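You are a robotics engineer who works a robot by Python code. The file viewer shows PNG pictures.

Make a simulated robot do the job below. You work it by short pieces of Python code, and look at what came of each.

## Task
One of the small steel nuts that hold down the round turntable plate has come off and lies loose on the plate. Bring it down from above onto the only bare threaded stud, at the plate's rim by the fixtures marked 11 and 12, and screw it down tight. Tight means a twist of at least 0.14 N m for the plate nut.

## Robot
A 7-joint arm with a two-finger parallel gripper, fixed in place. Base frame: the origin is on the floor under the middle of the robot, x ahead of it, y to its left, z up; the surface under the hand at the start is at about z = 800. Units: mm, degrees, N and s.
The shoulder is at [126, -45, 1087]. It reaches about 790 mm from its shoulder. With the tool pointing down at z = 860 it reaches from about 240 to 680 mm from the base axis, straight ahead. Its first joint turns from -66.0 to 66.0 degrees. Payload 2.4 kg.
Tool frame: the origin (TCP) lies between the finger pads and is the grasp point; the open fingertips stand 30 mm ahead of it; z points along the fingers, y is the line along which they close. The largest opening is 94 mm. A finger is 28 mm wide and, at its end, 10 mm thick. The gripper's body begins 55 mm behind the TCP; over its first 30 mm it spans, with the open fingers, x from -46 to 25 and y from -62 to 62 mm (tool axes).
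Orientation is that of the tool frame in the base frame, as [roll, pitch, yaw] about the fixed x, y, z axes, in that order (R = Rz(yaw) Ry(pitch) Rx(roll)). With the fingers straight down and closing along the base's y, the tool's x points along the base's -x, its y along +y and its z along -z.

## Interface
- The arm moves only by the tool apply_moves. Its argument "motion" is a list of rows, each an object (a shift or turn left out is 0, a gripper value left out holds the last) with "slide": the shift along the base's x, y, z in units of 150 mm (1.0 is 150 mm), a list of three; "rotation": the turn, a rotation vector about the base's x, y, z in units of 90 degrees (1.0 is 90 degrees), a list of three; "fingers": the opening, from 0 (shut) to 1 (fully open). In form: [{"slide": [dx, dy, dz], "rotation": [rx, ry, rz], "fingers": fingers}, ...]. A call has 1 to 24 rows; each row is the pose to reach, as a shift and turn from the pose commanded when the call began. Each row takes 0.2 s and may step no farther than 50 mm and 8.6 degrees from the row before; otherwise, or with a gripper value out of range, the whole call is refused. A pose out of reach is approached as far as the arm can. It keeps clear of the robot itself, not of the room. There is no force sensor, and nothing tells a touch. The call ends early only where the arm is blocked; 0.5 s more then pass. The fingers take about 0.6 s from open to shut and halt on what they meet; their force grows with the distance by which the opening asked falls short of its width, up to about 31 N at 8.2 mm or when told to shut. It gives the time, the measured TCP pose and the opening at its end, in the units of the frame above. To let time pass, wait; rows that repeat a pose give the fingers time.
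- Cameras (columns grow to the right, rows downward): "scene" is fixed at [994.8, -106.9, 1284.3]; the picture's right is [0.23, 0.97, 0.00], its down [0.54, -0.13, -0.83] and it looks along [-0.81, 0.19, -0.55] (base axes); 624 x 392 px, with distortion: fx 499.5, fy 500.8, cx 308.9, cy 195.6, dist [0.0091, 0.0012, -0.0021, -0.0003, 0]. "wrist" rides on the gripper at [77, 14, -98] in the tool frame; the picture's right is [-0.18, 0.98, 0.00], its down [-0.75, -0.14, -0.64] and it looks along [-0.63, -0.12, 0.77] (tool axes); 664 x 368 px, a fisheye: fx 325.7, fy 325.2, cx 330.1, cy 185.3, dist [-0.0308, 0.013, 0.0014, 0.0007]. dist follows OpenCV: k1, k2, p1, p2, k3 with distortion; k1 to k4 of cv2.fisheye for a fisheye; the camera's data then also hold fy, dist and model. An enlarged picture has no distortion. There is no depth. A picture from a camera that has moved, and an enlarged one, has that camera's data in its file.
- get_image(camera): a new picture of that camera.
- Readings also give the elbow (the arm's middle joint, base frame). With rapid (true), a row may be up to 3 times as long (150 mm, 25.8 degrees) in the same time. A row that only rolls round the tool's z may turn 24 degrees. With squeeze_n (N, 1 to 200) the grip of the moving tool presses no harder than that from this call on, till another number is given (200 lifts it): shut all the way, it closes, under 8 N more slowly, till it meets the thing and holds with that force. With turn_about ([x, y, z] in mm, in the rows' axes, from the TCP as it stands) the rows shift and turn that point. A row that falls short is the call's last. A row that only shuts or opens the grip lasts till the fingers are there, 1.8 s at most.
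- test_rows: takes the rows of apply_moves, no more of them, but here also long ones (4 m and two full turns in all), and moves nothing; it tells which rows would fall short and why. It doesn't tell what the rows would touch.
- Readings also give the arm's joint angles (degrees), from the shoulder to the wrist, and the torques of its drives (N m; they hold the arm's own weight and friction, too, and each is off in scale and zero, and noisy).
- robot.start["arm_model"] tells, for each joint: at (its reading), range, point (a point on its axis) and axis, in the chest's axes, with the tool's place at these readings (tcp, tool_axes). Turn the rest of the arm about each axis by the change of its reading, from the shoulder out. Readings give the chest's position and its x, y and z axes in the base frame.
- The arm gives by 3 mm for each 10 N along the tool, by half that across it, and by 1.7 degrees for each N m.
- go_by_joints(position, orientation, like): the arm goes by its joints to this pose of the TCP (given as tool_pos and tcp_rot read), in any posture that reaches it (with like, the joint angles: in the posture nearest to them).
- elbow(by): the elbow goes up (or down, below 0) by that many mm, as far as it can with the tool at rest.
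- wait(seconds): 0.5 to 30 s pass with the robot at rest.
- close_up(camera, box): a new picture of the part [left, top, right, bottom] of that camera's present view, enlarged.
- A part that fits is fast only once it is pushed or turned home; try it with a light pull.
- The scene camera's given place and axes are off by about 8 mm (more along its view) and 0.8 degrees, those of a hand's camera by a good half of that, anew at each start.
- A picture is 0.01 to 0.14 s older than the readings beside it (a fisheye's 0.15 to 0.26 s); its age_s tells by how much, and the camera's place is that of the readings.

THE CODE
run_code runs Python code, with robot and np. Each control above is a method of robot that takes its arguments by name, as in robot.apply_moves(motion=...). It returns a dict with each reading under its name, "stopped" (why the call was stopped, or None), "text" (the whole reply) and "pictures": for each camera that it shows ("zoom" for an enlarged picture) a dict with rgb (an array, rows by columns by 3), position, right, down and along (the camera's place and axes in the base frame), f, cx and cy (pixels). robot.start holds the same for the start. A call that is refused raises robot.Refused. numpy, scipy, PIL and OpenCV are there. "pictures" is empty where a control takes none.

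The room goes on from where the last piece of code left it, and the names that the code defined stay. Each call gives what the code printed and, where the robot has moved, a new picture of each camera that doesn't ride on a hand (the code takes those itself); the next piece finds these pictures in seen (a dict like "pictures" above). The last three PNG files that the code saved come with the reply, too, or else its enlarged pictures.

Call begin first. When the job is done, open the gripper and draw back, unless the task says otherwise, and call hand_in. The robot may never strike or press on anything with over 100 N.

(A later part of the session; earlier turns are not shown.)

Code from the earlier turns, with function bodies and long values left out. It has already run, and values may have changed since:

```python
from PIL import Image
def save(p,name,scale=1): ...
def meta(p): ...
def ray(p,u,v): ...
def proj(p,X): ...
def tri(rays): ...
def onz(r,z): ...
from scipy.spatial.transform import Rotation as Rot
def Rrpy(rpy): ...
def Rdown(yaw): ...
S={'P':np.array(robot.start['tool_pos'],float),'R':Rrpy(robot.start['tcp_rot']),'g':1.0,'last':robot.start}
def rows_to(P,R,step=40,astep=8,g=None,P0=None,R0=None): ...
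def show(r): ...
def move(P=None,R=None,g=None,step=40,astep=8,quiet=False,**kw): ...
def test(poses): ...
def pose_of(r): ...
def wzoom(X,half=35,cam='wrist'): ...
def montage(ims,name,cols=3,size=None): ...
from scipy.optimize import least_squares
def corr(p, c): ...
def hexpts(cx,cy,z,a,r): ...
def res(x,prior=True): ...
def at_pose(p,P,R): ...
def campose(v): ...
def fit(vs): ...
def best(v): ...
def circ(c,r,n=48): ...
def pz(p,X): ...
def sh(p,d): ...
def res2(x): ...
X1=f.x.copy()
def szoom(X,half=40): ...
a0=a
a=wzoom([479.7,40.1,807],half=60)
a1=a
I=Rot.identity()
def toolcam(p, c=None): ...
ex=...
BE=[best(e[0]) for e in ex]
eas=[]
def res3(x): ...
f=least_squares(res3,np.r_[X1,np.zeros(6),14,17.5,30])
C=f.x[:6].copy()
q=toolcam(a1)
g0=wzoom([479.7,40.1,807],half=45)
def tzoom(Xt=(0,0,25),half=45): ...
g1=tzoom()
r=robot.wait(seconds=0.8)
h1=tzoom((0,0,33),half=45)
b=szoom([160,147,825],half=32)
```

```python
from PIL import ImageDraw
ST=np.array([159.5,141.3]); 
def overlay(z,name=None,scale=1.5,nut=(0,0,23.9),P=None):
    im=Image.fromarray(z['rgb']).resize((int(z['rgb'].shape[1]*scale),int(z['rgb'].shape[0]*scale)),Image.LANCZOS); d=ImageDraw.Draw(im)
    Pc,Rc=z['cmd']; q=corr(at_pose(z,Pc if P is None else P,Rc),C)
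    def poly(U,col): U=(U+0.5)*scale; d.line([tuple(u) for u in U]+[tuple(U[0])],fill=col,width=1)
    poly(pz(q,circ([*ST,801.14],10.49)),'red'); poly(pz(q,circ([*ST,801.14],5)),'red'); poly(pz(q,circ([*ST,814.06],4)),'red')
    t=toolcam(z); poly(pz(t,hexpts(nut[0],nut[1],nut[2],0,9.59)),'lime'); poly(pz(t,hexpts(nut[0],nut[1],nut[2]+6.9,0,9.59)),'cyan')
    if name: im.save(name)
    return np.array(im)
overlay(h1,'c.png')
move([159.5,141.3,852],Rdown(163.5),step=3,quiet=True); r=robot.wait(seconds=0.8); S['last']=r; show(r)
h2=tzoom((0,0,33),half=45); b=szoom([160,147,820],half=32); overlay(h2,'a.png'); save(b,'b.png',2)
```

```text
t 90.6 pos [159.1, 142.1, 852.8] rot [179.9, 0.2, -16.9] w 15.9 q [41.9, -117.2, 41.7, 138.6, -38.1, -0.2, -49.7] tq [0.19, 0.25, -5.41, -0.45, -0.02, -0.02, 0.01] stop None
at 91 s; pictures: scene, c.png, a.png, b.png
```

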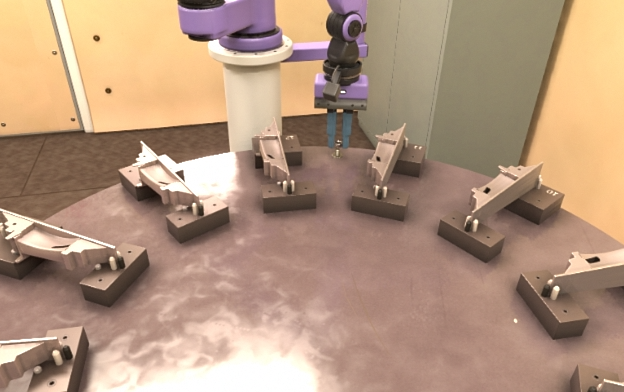

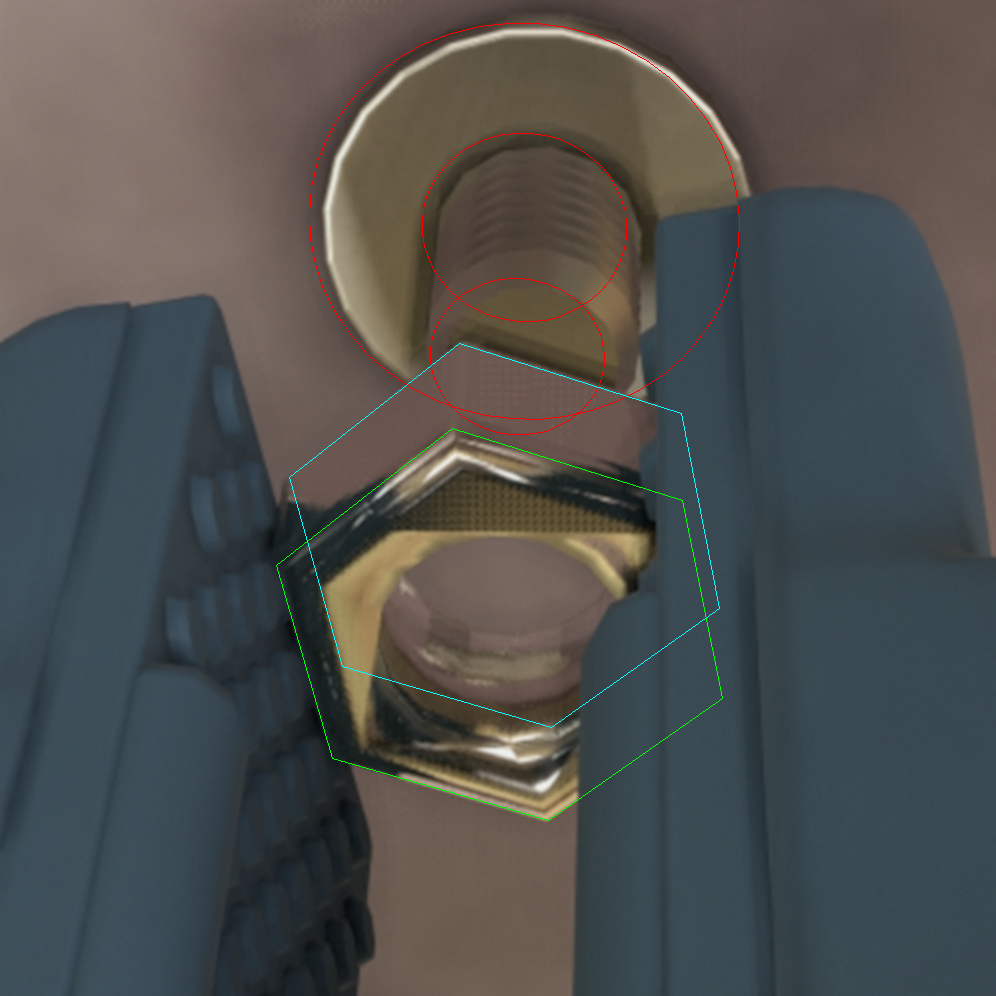

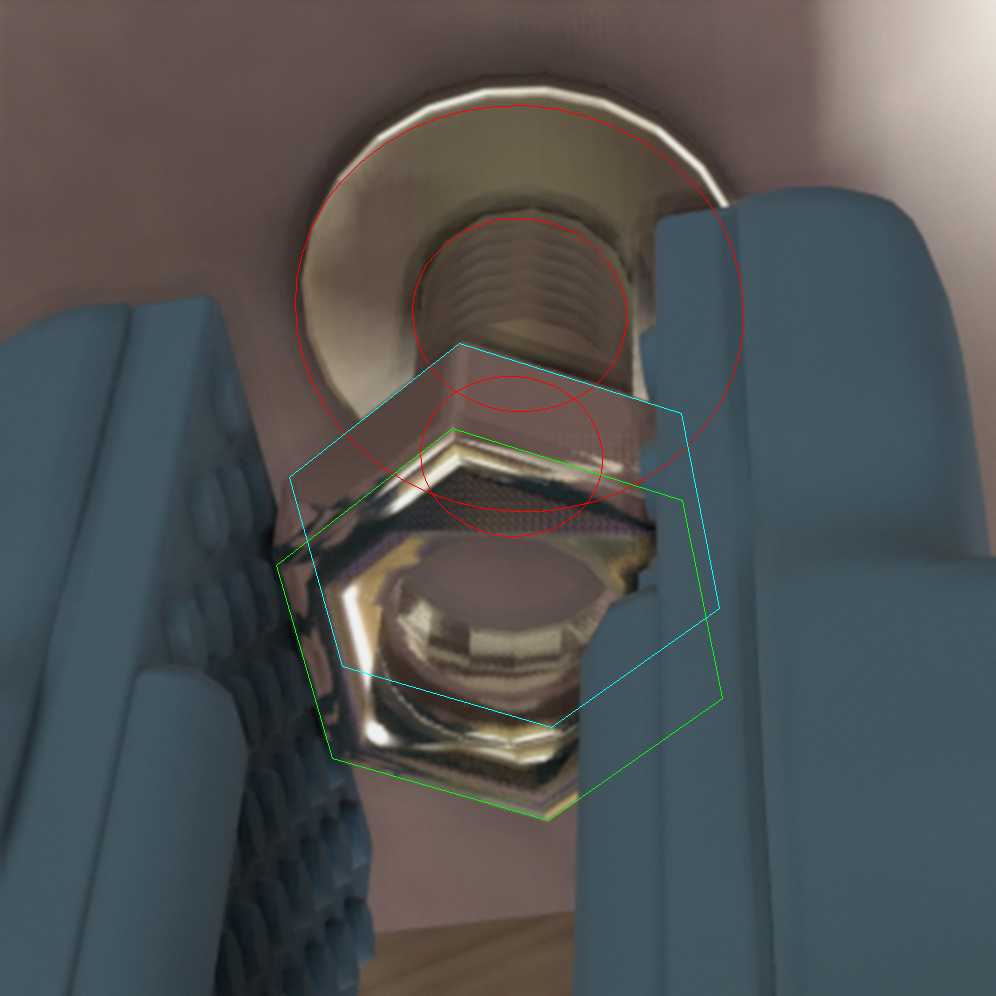

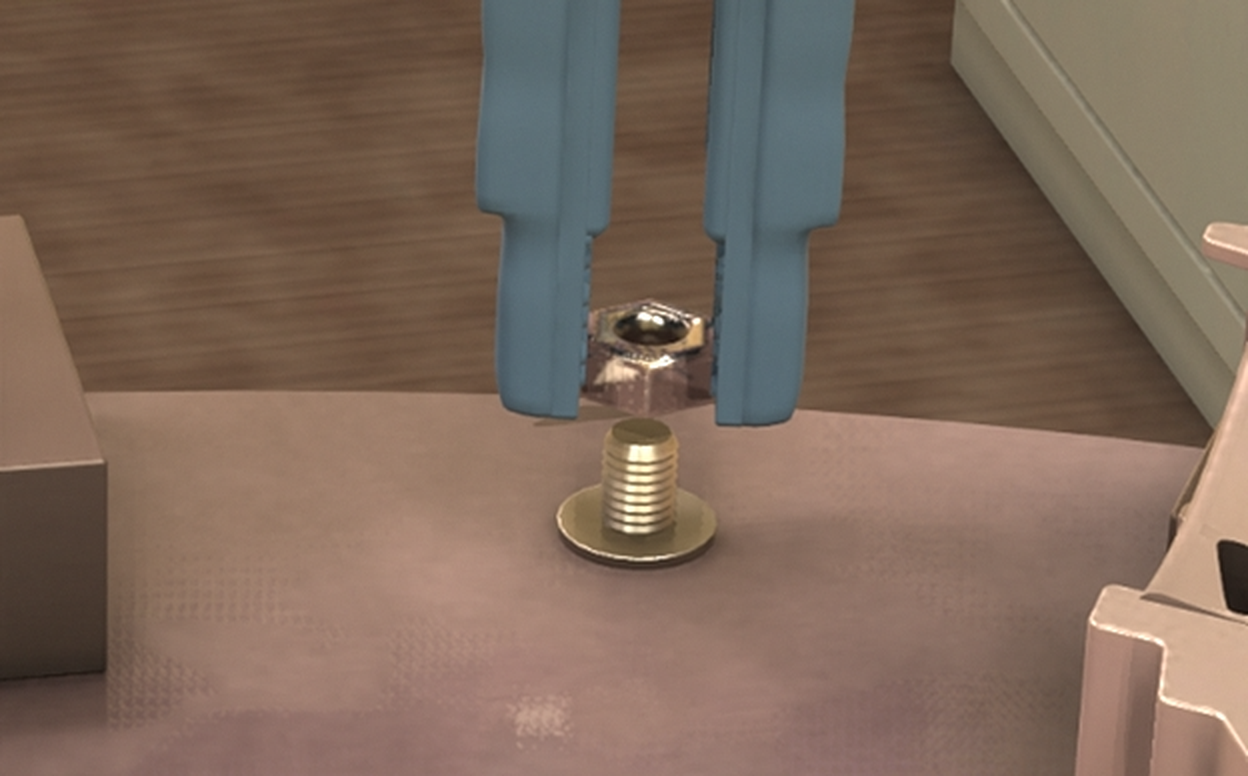

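```python
move([159.5,141.1,849],Rdown(225),step=3,astep=5,quiet=True); r=robot.wait(seconds=0.8); S['last']=r; show(r)
h3=tzoom((0,0,33),half=45); b=szoom([160,147,820],half=32); overlay(h3,'a.png'); save(b,'b.png',2)
```

```text
t 94.3 pos [160.0, 139.7, 850.4] rot [-179.7, -0.1, 44.7] w 15.9 q [44.8, -119.3, 42.8, 137.2, -69.5, -0.2, -80.7] tq [0.13, 0.22, -5.59, -0.5, -0.07, -0.05, -0.03] stop None
at 94 s; pictures: scene, a.png, b.png
```

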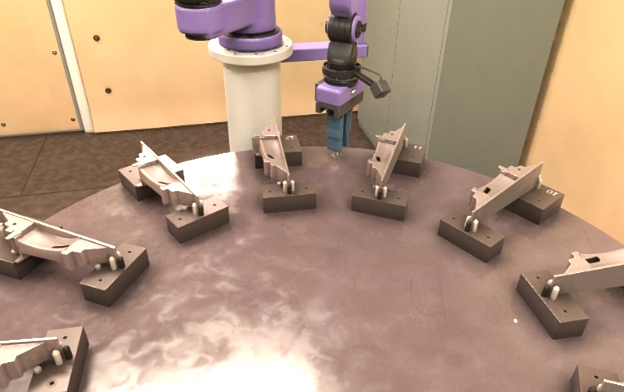

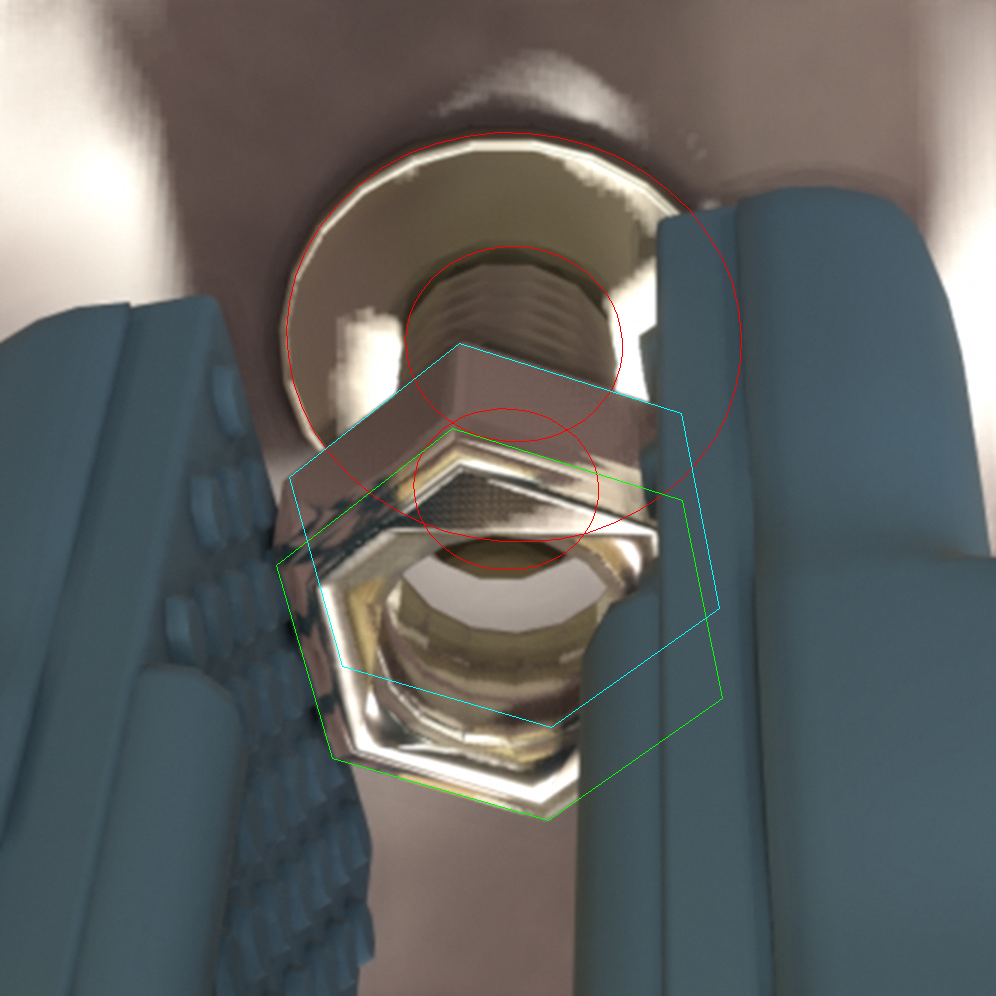

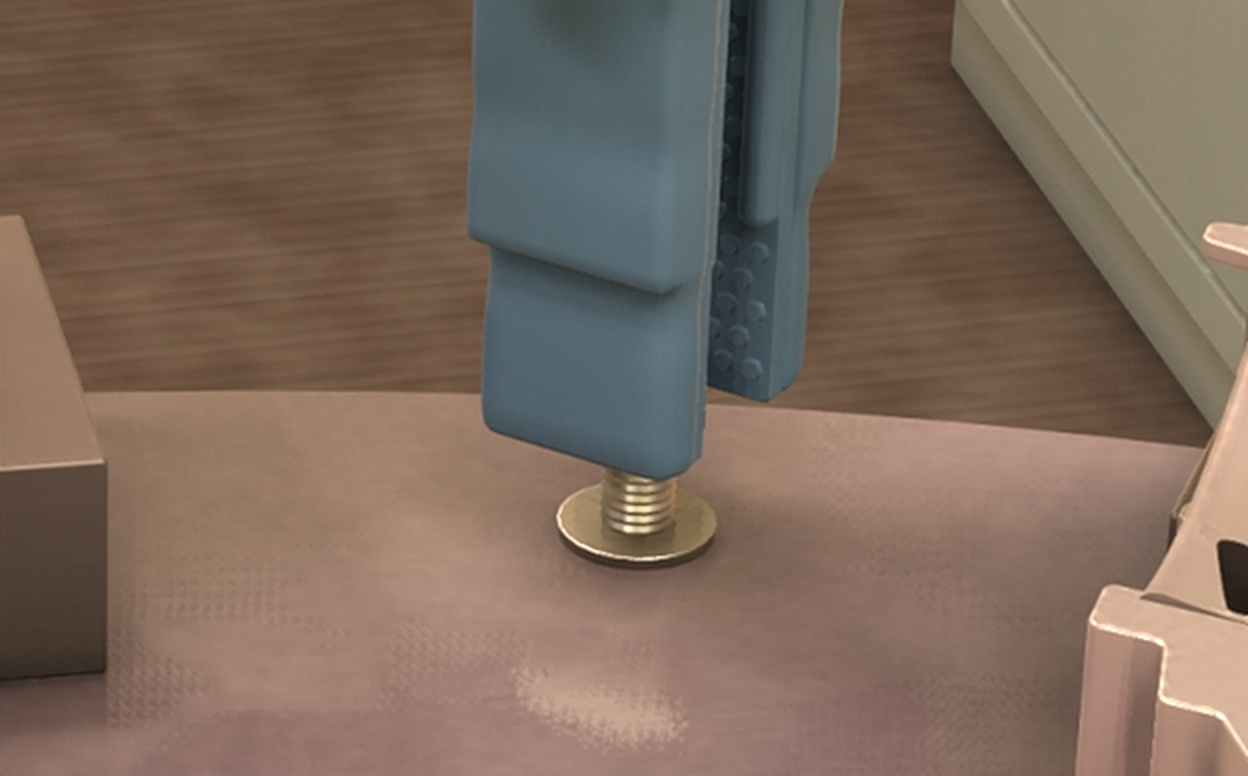

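```python
move([159.5,141.1,852],Rdown(100),step=3,astep=6)
move([159.5,141.1,910],step=8)
q=S['last']['joint angles']
r=robot.go_by_joints(position=[159.5,141.1,910],orientation=list(Rdown(100).as_euler('xyz',degrees=True)),like=[61,-131,30,130,0,17,-25]); show(r); print(r['text'])
```

```text
t 98.8 pos [161.7, 140.7, 851.1] rot [-179.9, 0.1, -80.0] w 15.9 q [42.4, -117.6, 42.0, 138.4, -7.4, -0.4, -17.4] tq [-0.24, 0.57, -5.39, -0.18, 0.05, -0.12, 0.03] stop None
t 100.8 pos [160.1, 142.0, 910.5] rot [-179.9, 0.1, -80.0] w 15.9 q [32.1, -109.9, 26.0, 145.5, 0.3, 8.4, -22.6] tq [-0.21, 0.58, -4.73, -1.12, 0.04, 0.06, -0.01] stop None
t 102.0 pos [159.3, 141.1, 910.1] rot [-179.9, 0.1, -80.0] w 15.9 q [51.4, -124.1, 29.1, 136.5, 0.1, 14.3, -27.4] tq [-0.27, 0.17, -5.03, -1.37, -0.04, -0.03, -0.04] stop None
clock: 102.0
tool_pos: [159.3, 141.1, 910.1]
tcp_rot: [-179.9, 0.1, -80.0]
width: 15.9
joint angles: [51.4, -124.1, 29.1, 136.5, 0.1, 14.3, -27.4]
joint torques: [-0.27, 0.17, -5.03, -1.37, -0.04, -0.03, -0.04]
elbow: [131.9, 52.7, 1363.5]
chest position: [-0.2, -0.4, 1120.2]
chest axes: [[1.0, 0.0, 0.0], [0.0, 1.0, 0.0], [0.0, 0.0, 1.0]]
at 102 s; pictures: scene
```

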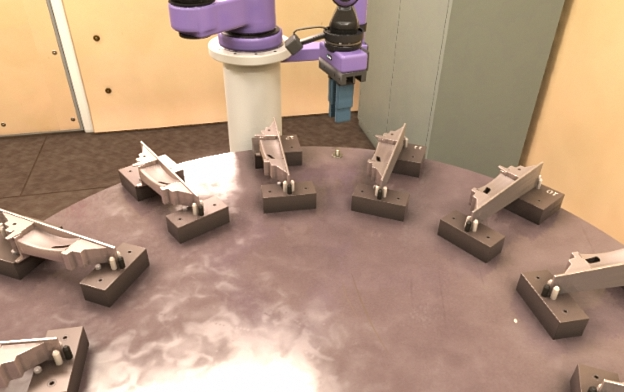

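```python
S['P']=np.array([159.5,141.1,910]); 
move([159.5,141.1,870],step=8)
move([159.5,141.1,850],step=4)
H=[]
for yaw in (10,-80,10,100,163.5,235):
    move(R=Rdown(yaw),astep=6,quiet=True); r=robot.wait(seconds=0.5); S['last']=r; show(r)
    H.append(overlay(tzoom((0,0,33),half=45),scale=1))
montage(H,'a.png')
```

```text
t 103.3 pos [159.5, 140.7, 869.4] rot [-179.9, 0.1, -80.0] w 15.9 q [47.7, -121.8, 37.9, 137.1, 0.7, 4.9, -26.7] tq [0.13, 0.08, -5.7, -0.63, 0.07, -0.1, -0.03] stop None
t 104.6 pos [159.5, 141.8, 849.3] rot [-179.9, 0.1, -80.0] w 15.9 q [47.8, -121.8, 42.8, 135.9, 2.0, 1.2, -28.0] tq [0.53, -0.1, -5.6, -0.48, 0.01, -0.11, 0.02] stop None
t 108.3 pos [159.2, 141.6, 849.6] rot [-179.8, 0.2, -169.9] w 15.9 q [43.6, -119.0, 42.6, 137.7, 46.6, -0.3, 18.6] tq [0.08, 0.19, -5.65, -0.42, -0.02, -0.03, -0.04] stop None
t 112.3 pos [159.4, 142.2, 850.2] rot [179.8, 0.1, 99.9] w 15.9 q [44.0, -119.1, 42.5, 137.5, 90.6, -0.2, 64.5] tq [0.05, 0.2, -5.72, -0.55, -0.05, -0.06, -0.02] stop None
t 116.4 pos [159.7, 142.5, 850.6] rot [-179.9, 0.1, -170.1] w 15.9 q [43.0, -118.2, 42.4, 137.9, 44.8, -0.3, 20.6] tq [0.17, 0.08, -5.52, -0.31, 0.0, -0.04, 0.02] stop None
t 120.5 pos [159.9, 140.2, 850.0] rot [-179.9, 0.1, -80.2] w 15.9 q [44.5, -119.1, 42.5, 137.5, -1.5, -0.1, -23.6] tq [0.18, 0.22, -5.57, -0.48, 0.01, -0.06, 0.03] stop None
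t 123.5 pos [160.0, 141.8, 850.0] rot [179.9, 0.2, -16.8] w 15.9 q [42.7, -117.8, 42.5, 137.9, -33.1, -0.3, -55.0] tq [-0.04, 0.12, -5.53, -0.34, 0.01, -0.05, 0.03] stop None
t 126.8 pos [159.6, 139.8, 851.3] rot [-179.8, -0.1, 54.9] w 15.9 q [44.2, -118.9, 42.4, 137.6, -69.7, -0.2, -90.5] tq [-0.06, 0.1, -5.64, -0.56, 0.03, -0.07, 0.03] stop None
at 127 s; pictures: scene, a.png
```

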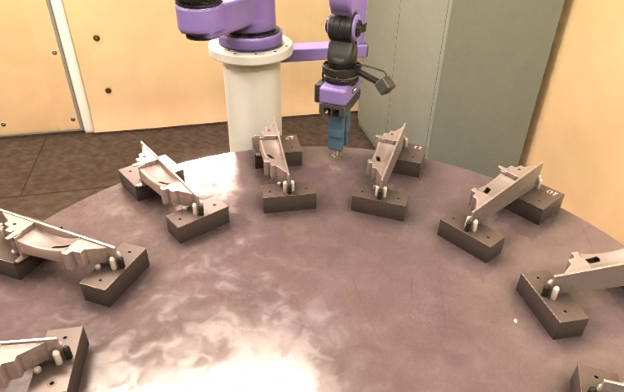

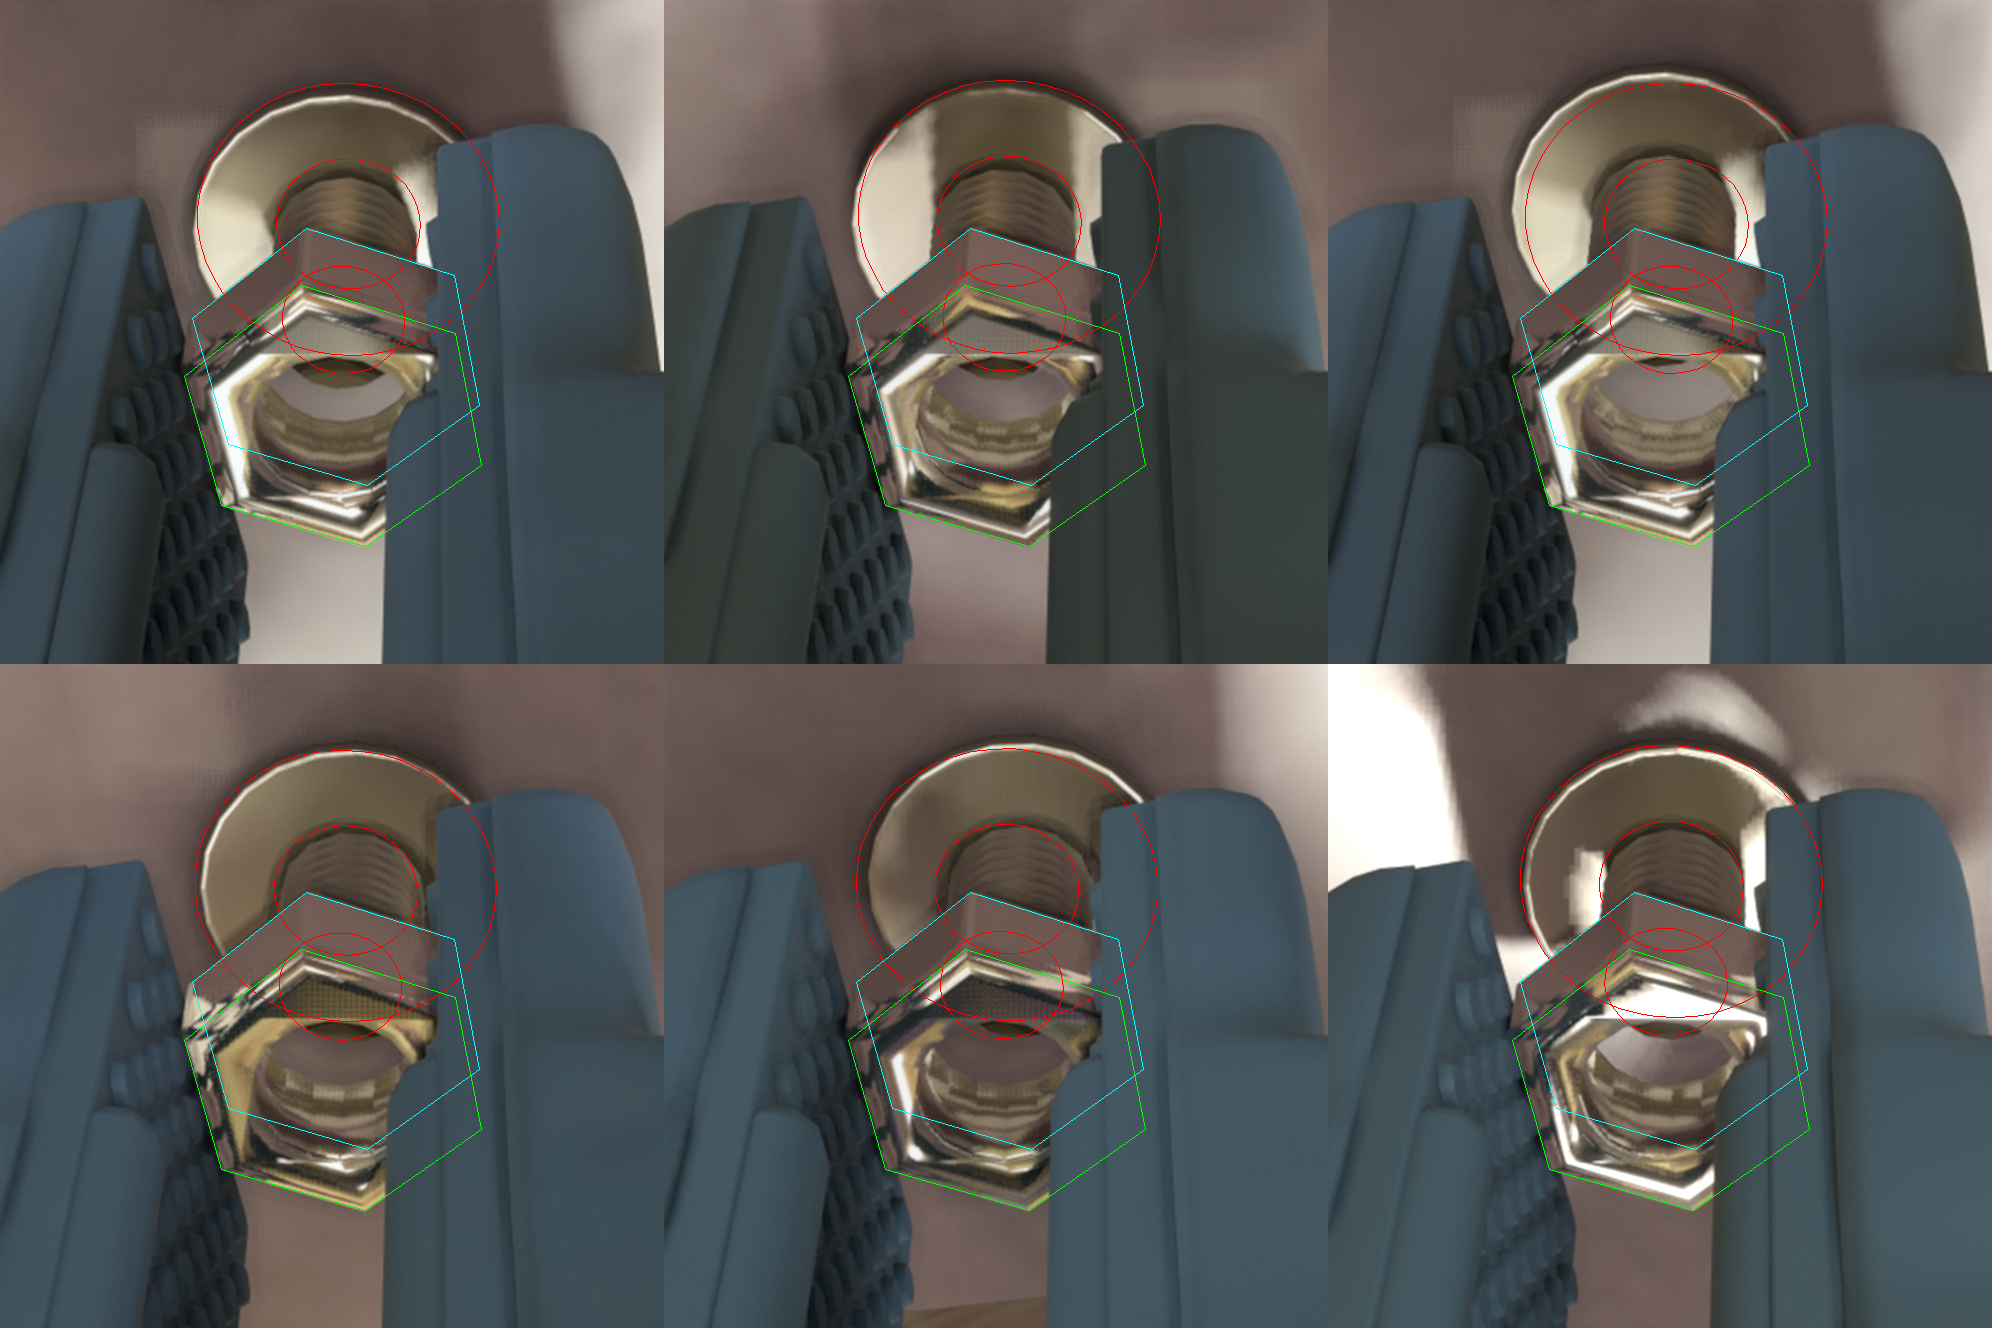

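```python
def tqs(n=3):
    rs=[robot.wait(seconds=0.5) for i in range(n)]; S['last']=rs[-1]
    return np.mean([r['joint torques'] for r in rs],0),rs[-1]
t0,_=tqs(3); print(np.round(t0,2))
for z in (848,846.5,845.5,844.5,843.5,842.5,841.5):
    move([159.5,141.1,z],step=1,quiet=True); tq,r=tqs(2)
    print(z,r['tool_pos'],r['tcp_rot'],r['width'],r['joint angles'],np.round(tq-t0,2))
    if tq[2]-t0[2]>0.7: break
h=tzoom((0,0,33),half=45); b=szoom([160,147,820],half=32); overlay(h,'a.png'); save(b,'b.png',2)
```

```text
[ 0.13  0.23 -5.66 -0.56  0.   -0.06  0.02]
848 [160.1, 140.6, 848.6] [-179.8, -0.1, 54.9] 15.9 [45.1, -119.6, 42.9, 137.0, -69.8, -0.1, -90.6] [-0.09 -0.07 -0.08  0.05 -0.01 -0.01 -0.01]
846.5 [159.2, 140.3, 847.7] [-179.8, -0.1, 54.9] 15.9 [45.9, -120.1, 43.4, 136.6, -69.9, -0.2, -90.7] [-0.07 -0.06 -0.09  0.04 -0.02  0.01 -0.  ]
845.5 [160.4, 142.9, 846.0] [-179.8, -0.1, 54.9] 15.9 [46.6, -120.7, 43.8, 136.1, -70.0, -0.2, -90.8] [-0.09 -0.12 -0.24  0.12 -0.03  0.01 -0.02]
844.5 [160.1, 140.1, 843.6] [-179.8, -0.1, 54.9] 15.9 [47.1, -121.0, 44.1, 135.9, -70.1, -0.2, -90.9] [-0.03 -0.02 -0.17  0.03 -0.01  0.01 -0.  ]
843.5 [160.1, 140.1, 843.6] [-179.8, -0.1, 54.9] 15.9 [47.1, -121.0, 44.1, 135.9, -70.1, -0.2, -90.9] [-0.04  0.04 -0.17 -0.07 -0.01  0.02 -0.02]
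842.5 [159.9, 140.4, 843.2] [-179.8, -0.1, 54.9] 15.9 [47.5, -121.3, 44.3, 135.6, -70.1, -0.2, -91.0] [-0.1  -0.01 -0.17  0.13  0.    0.   -0.02]
841.5 [159.7, 140.7, 842.3] [-179.8, -0.1, 54.9] 15.9 [47.9, -121.6, 44.6, 135.3, -70.2, -0.2, -91.0] [-0.04 -0.03 -0.21  0.02 -0.    0.02  0.02]
at 139 s; pictures: scene, a.png, b.png
```

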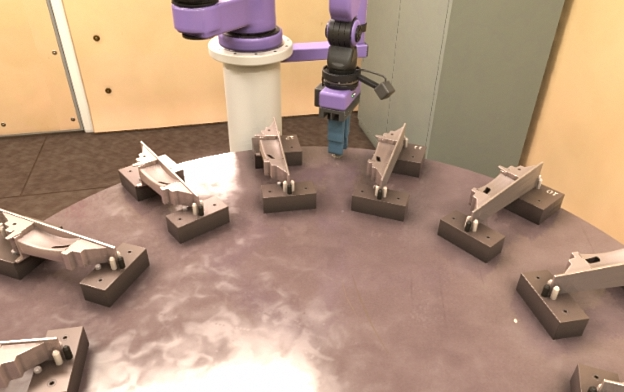

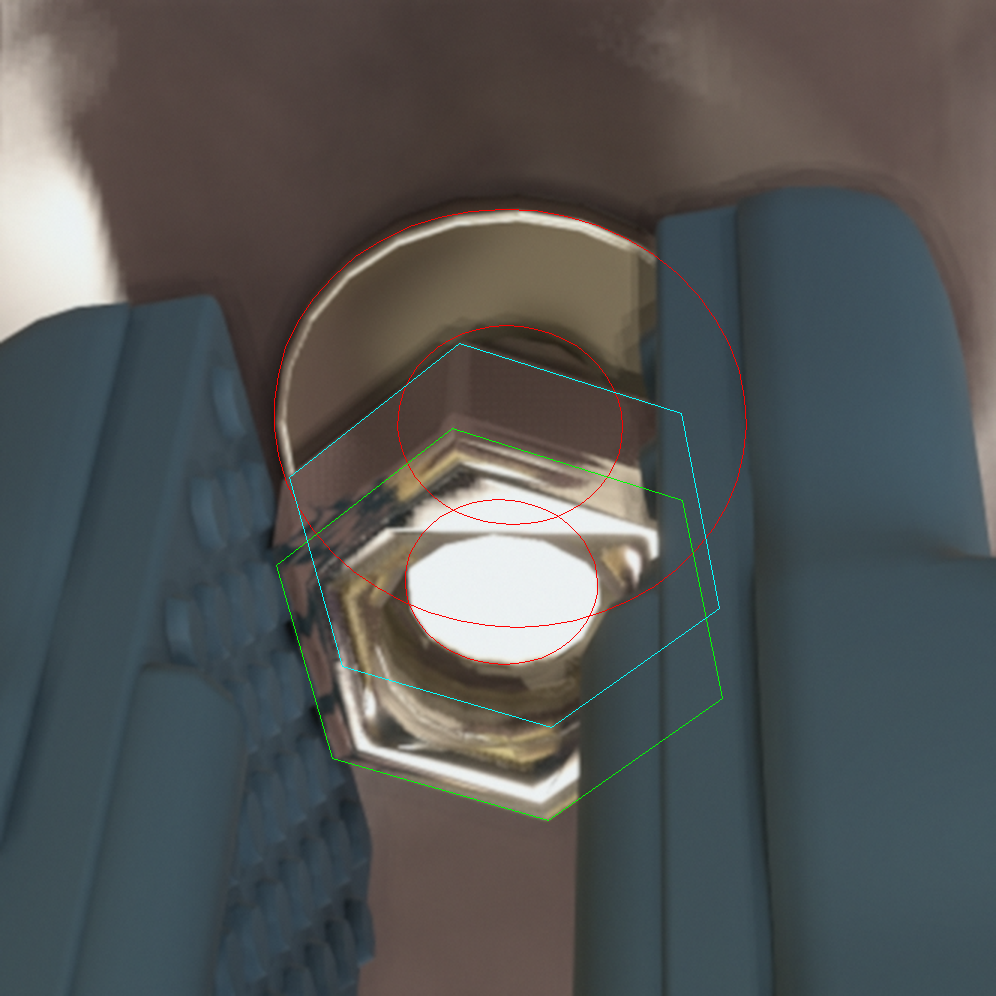

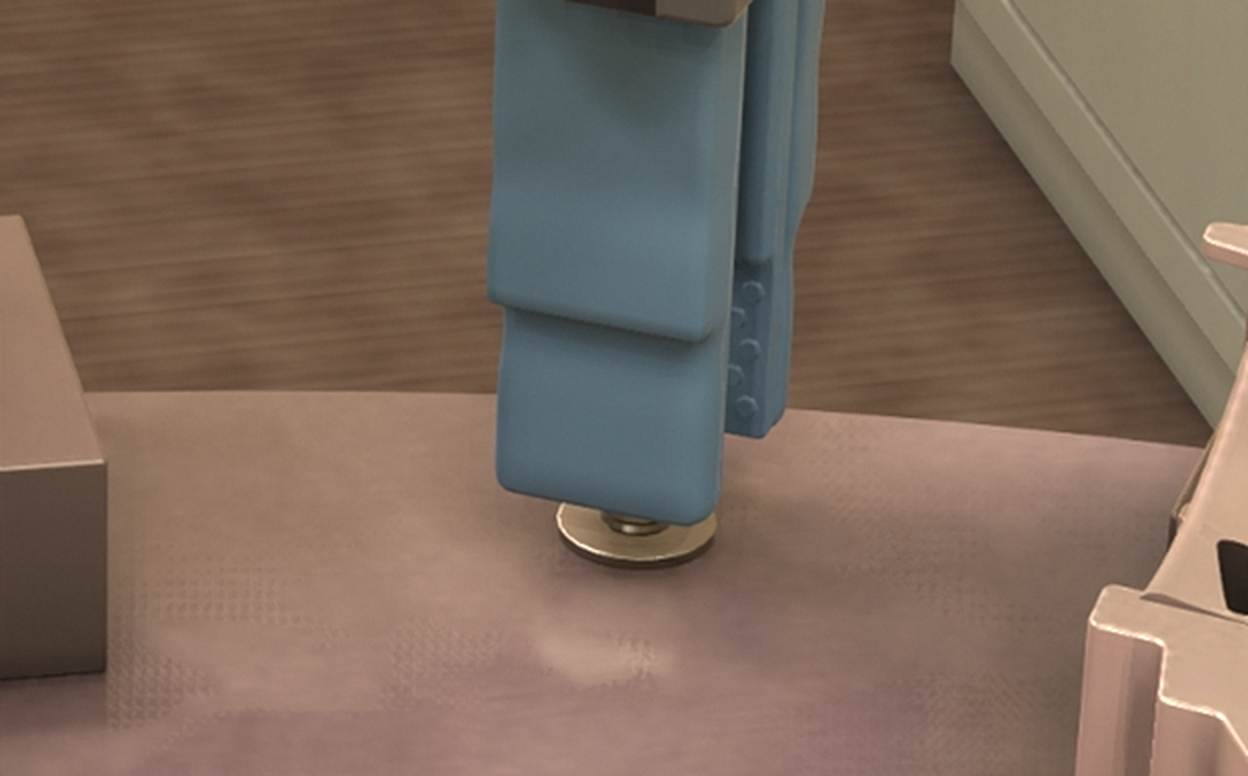

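```python
t0,_=tqs(3); print(np.round(t0,2))
for z in (840.8,840.1,839.4,838.7,838.0):
    move([159.5,141.1,z],step=1,quiet=True); tq,r=tqs(3)
    print(z,r['tool_pos'],r['tcp_rot'],r['width'],r['joint angles'],np.round(tq-t0,2))
    if tq[2]-t0[2]>0.6: break
h=tzoom((0,0,33),half=45); b=szoom([160,147,820],half=32); overlay(h,'a.png'); save(b,'b.png',2)
```

```text
[ 0.19  0.21 -5.75 -0.42  0.   -0.05 -0.01]
840.8 [159.7, 140.7, 842.2] [-179.8, -0.1, 54.9] 15.9 [47.9, -121.6, 44.6, 135.3, -70.2, -0.2, -91.0] [-0.03 -0.01 -0.11 -0.08 -0.01 -0.    0.02]
840.1 [160.2, 140.9, 840.4] [-179.9, -0.1, 54.9] 15.9 [48.5, -122.1, 45.0, 134.9, -70.2, -0.1, -91.1] [-0.15 -0.02  0.74  0.59 -0.    0.02  0.01]
at 144 s; pictures: scene, a.png, b.png
```

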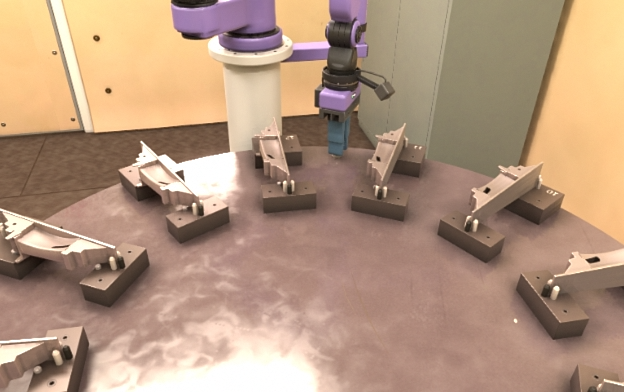

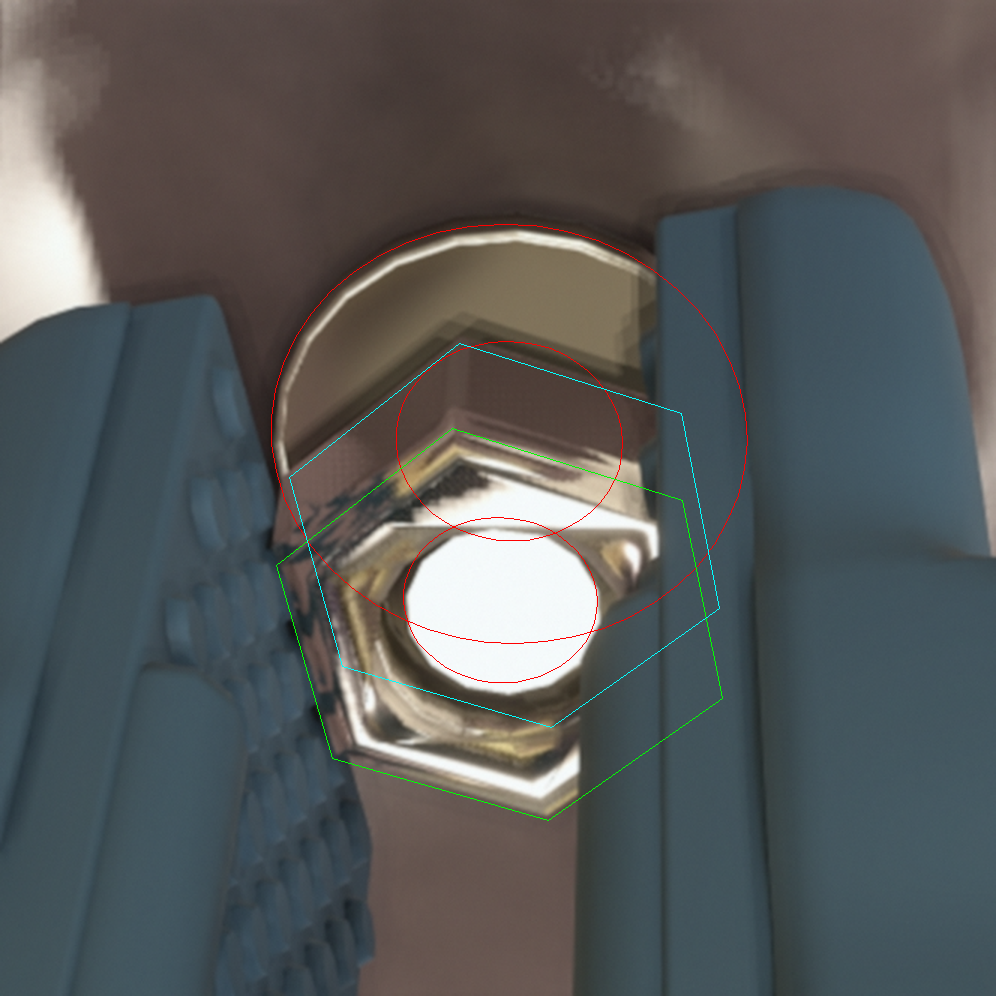

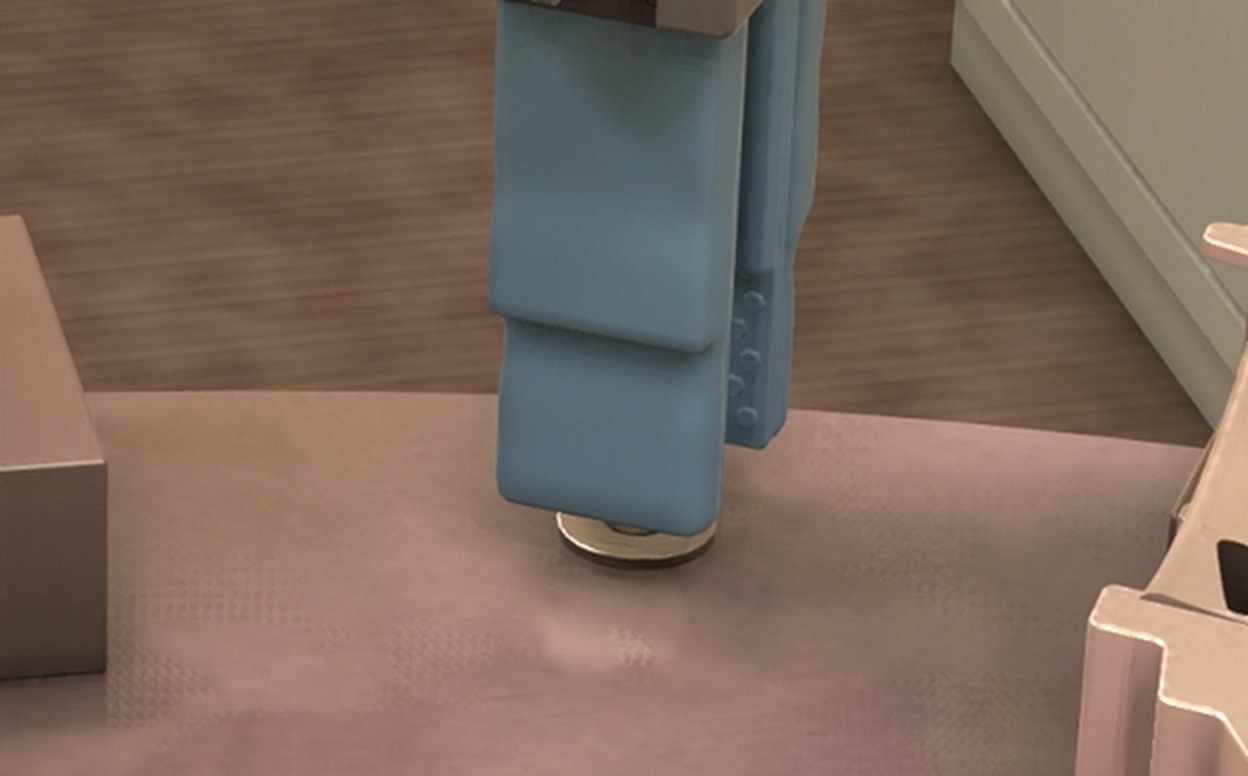

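```python
S['yaw']=235
def turn(dy,dz=None,astep=5,**kw):
    if dz is None: dz=dy/360*1.5
    n=int(np.ceil(abs(dy)/110))
    for i in range(n):
        S['yaw']+=dy/n
        r=move(S['P']+[0,0,dz/n],Rdown(S['yaw']),astep=astep,quiet=True,**kw)
        if r['stopped']: break
    return r
def stat(n=2):
    tq,r=tqs(n); print(round(S['yaw'],1),round(S['P'][2],2),r['tool_pos'],r['tcp_rot'],r['width'],r['joint angles'],np.round(tq-t0,2)); return tq-t0,r
H=[]
for i in range(6):
    turn(-41.9); d,r=stat(); H.append(overlay(tzoom((0,0,33),half=45),scale=1))
    if abs(d[6])>0.12 or abs(d[2])>2.5: break
montage(H,'a.png'); b=szoom([160,147,820],half=32); save(b,'b.png',2)
```

```text
193.1 839.93 [160.3, 140.8, 840.3] [179.9, -0.1, 12.8] 15.9 [48.4, -122.1, 45.0, 134.9, -49.5, 0.1, -69.7] [-0.75 -0.55  0.72  0.53  0.04 -0.46  0.04]
151.2 839.75 [160.1, 140.5, 840.1] [-179.8, -0.2, -29.1] 15.9 [50.0, -123.4, 45.1, 134.3, -28.9, 0.6, -48.6] [-0.73 -1.05 -0.06  0.34 -0.01 -0.16  0.  ]
109.3 839.58 [160.3, 141.3, 839.4] [-179.9, -0.1, -70.8] 15.9 [50.4, -123.5, 45.2, 134.1, -8.1, 0.7, -27.9] [-0.24 -0.36  0.8   0.25  0.06  0.08  0.05]
67.4 839.4 [160.1, 141.3, 839.2] [180.0, -0.1, -112.4] 15.9 [36.8, -113.5, 44.8, 140.2, 0.1, -5.0, 9.1] [-0.11  0.    0.37  0.29 -0.02  0.01  0.01]
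25.5 839.23 [159.9, 141.6, 839.0] [-179.9, -0.1, -154.7] 15.9 [37.3, -113.9, 44.9, 139.8, -0.4, -4.6, 51.7] [-0.15 -0.22  0.84  0.08 -0.01 -0.04  0.04]
-16.4 839.05 [160.0, 141.8, 838.9] [180.0, -0.3, 163.7] 15.9 [37.3, -113.9, 44.9, 139.8, -1.3, -4.8, 94.2] [-0.21 -0.07  0.36  0.34  0.    0.02 -0.01]
at 163 s; pictures: scene, a.png, b.png
```

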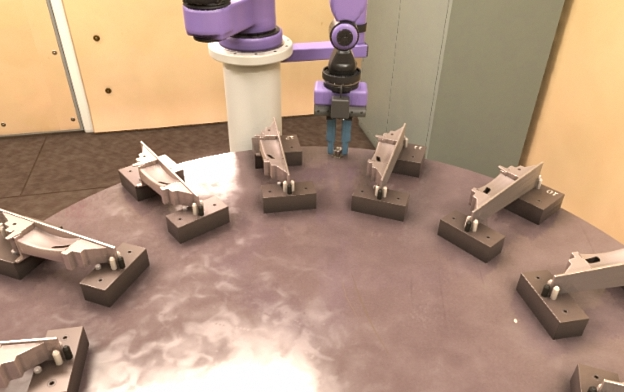

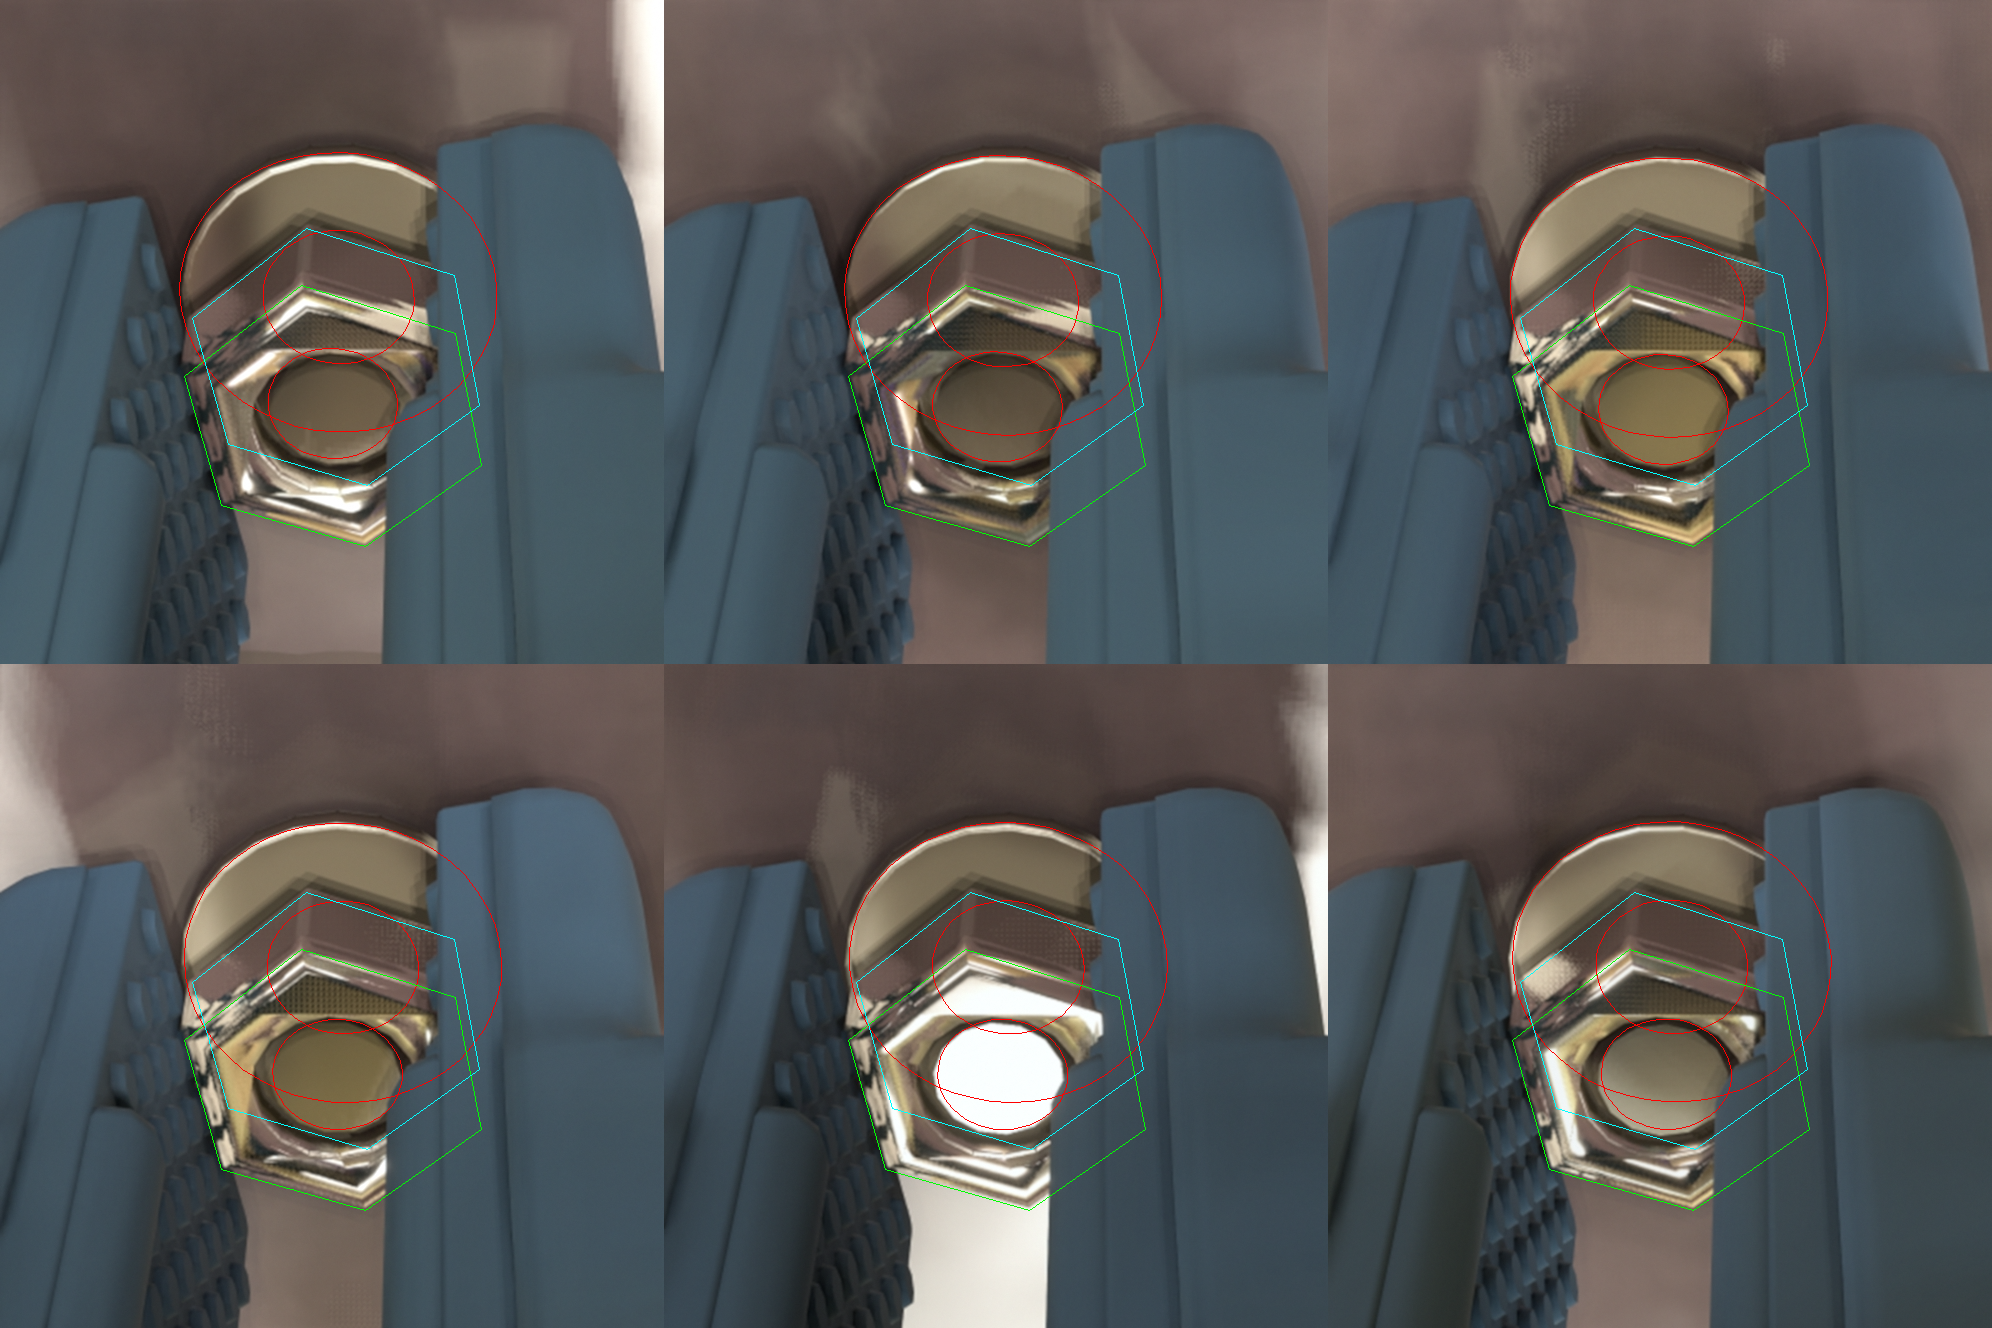

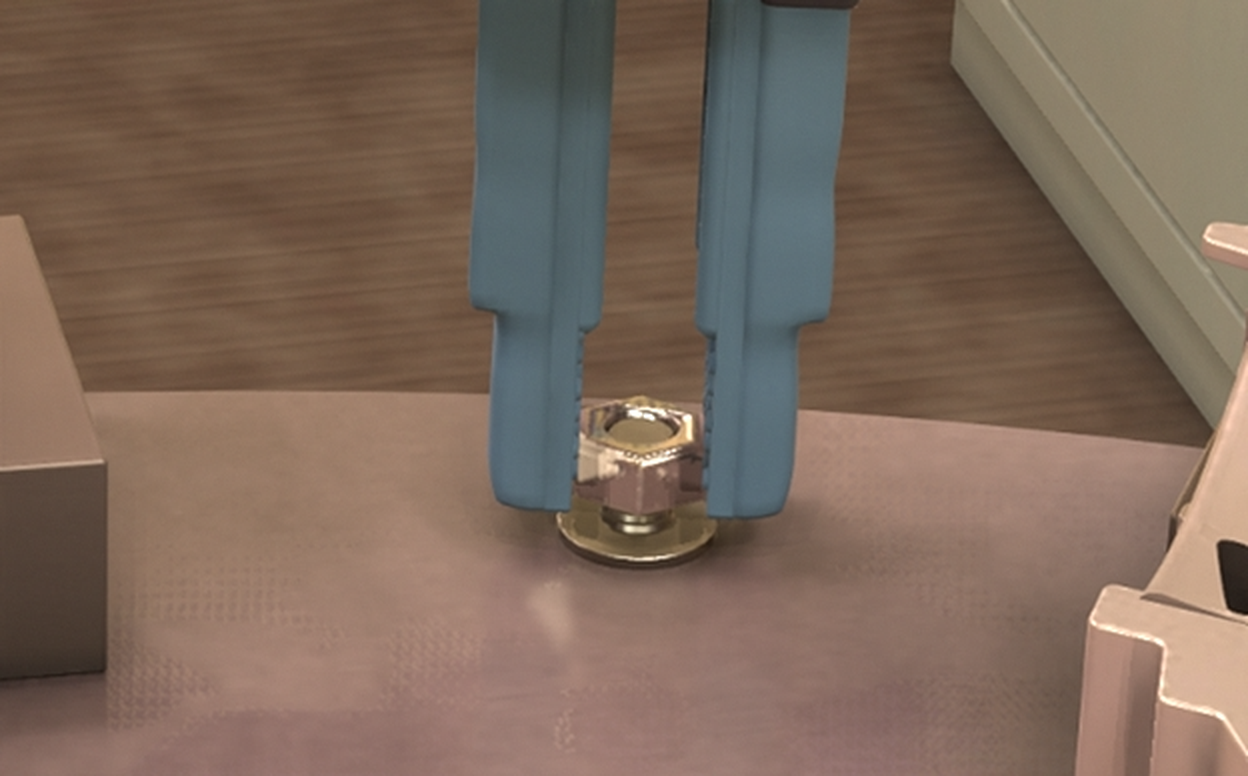

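```python
turn(-58.6); stat()
z0=S['P'][2]
h=tzoom((0,0,33),half=45); A=overlay(h,scale=1)
move(S['P']+[0,0,2.2],step=1,quiet=True); stat(3)
B=overlay(tzoom((0,0,33),half=45),scale=1)
move([159.5,141.1,z0+0.3],step=1,quiet=True); stat(3)
montage([A,B],'a.png')
```

```text
-75.0 838.81 [159.6, 141.7, 839.2] [-180.0, -0.1, 104.8] 15.9 [37.2, -113.9, 45.0, 139.9, -0.2, -5.0, 152.0] [-0.08 -0.09  0.39  0.54  0.02  0.07  0.02]
-75.0 841.01 [159.6, 141.7, 839.2] [-180.0, -0.1, 104.8] 15.9 [37.2, -113.8, 45.0, 139.9, -0.3, -5.0, 152.1] [-0.04 -0.03 -1.13  0.36 -0.01  0.01  0.03]
-75.0 839.11 [159.6, 141.7, 839.2] [-180.0, -0.1, 104.8] 15.9 [37.2, -113.8, 45.0, 139.9, -0.2, -5.0, 152.0] [-0.08 -0.1   0.22  0.3  -0.01 -0.05  0.04]
at 171 s; pictures: scene, a.png
```

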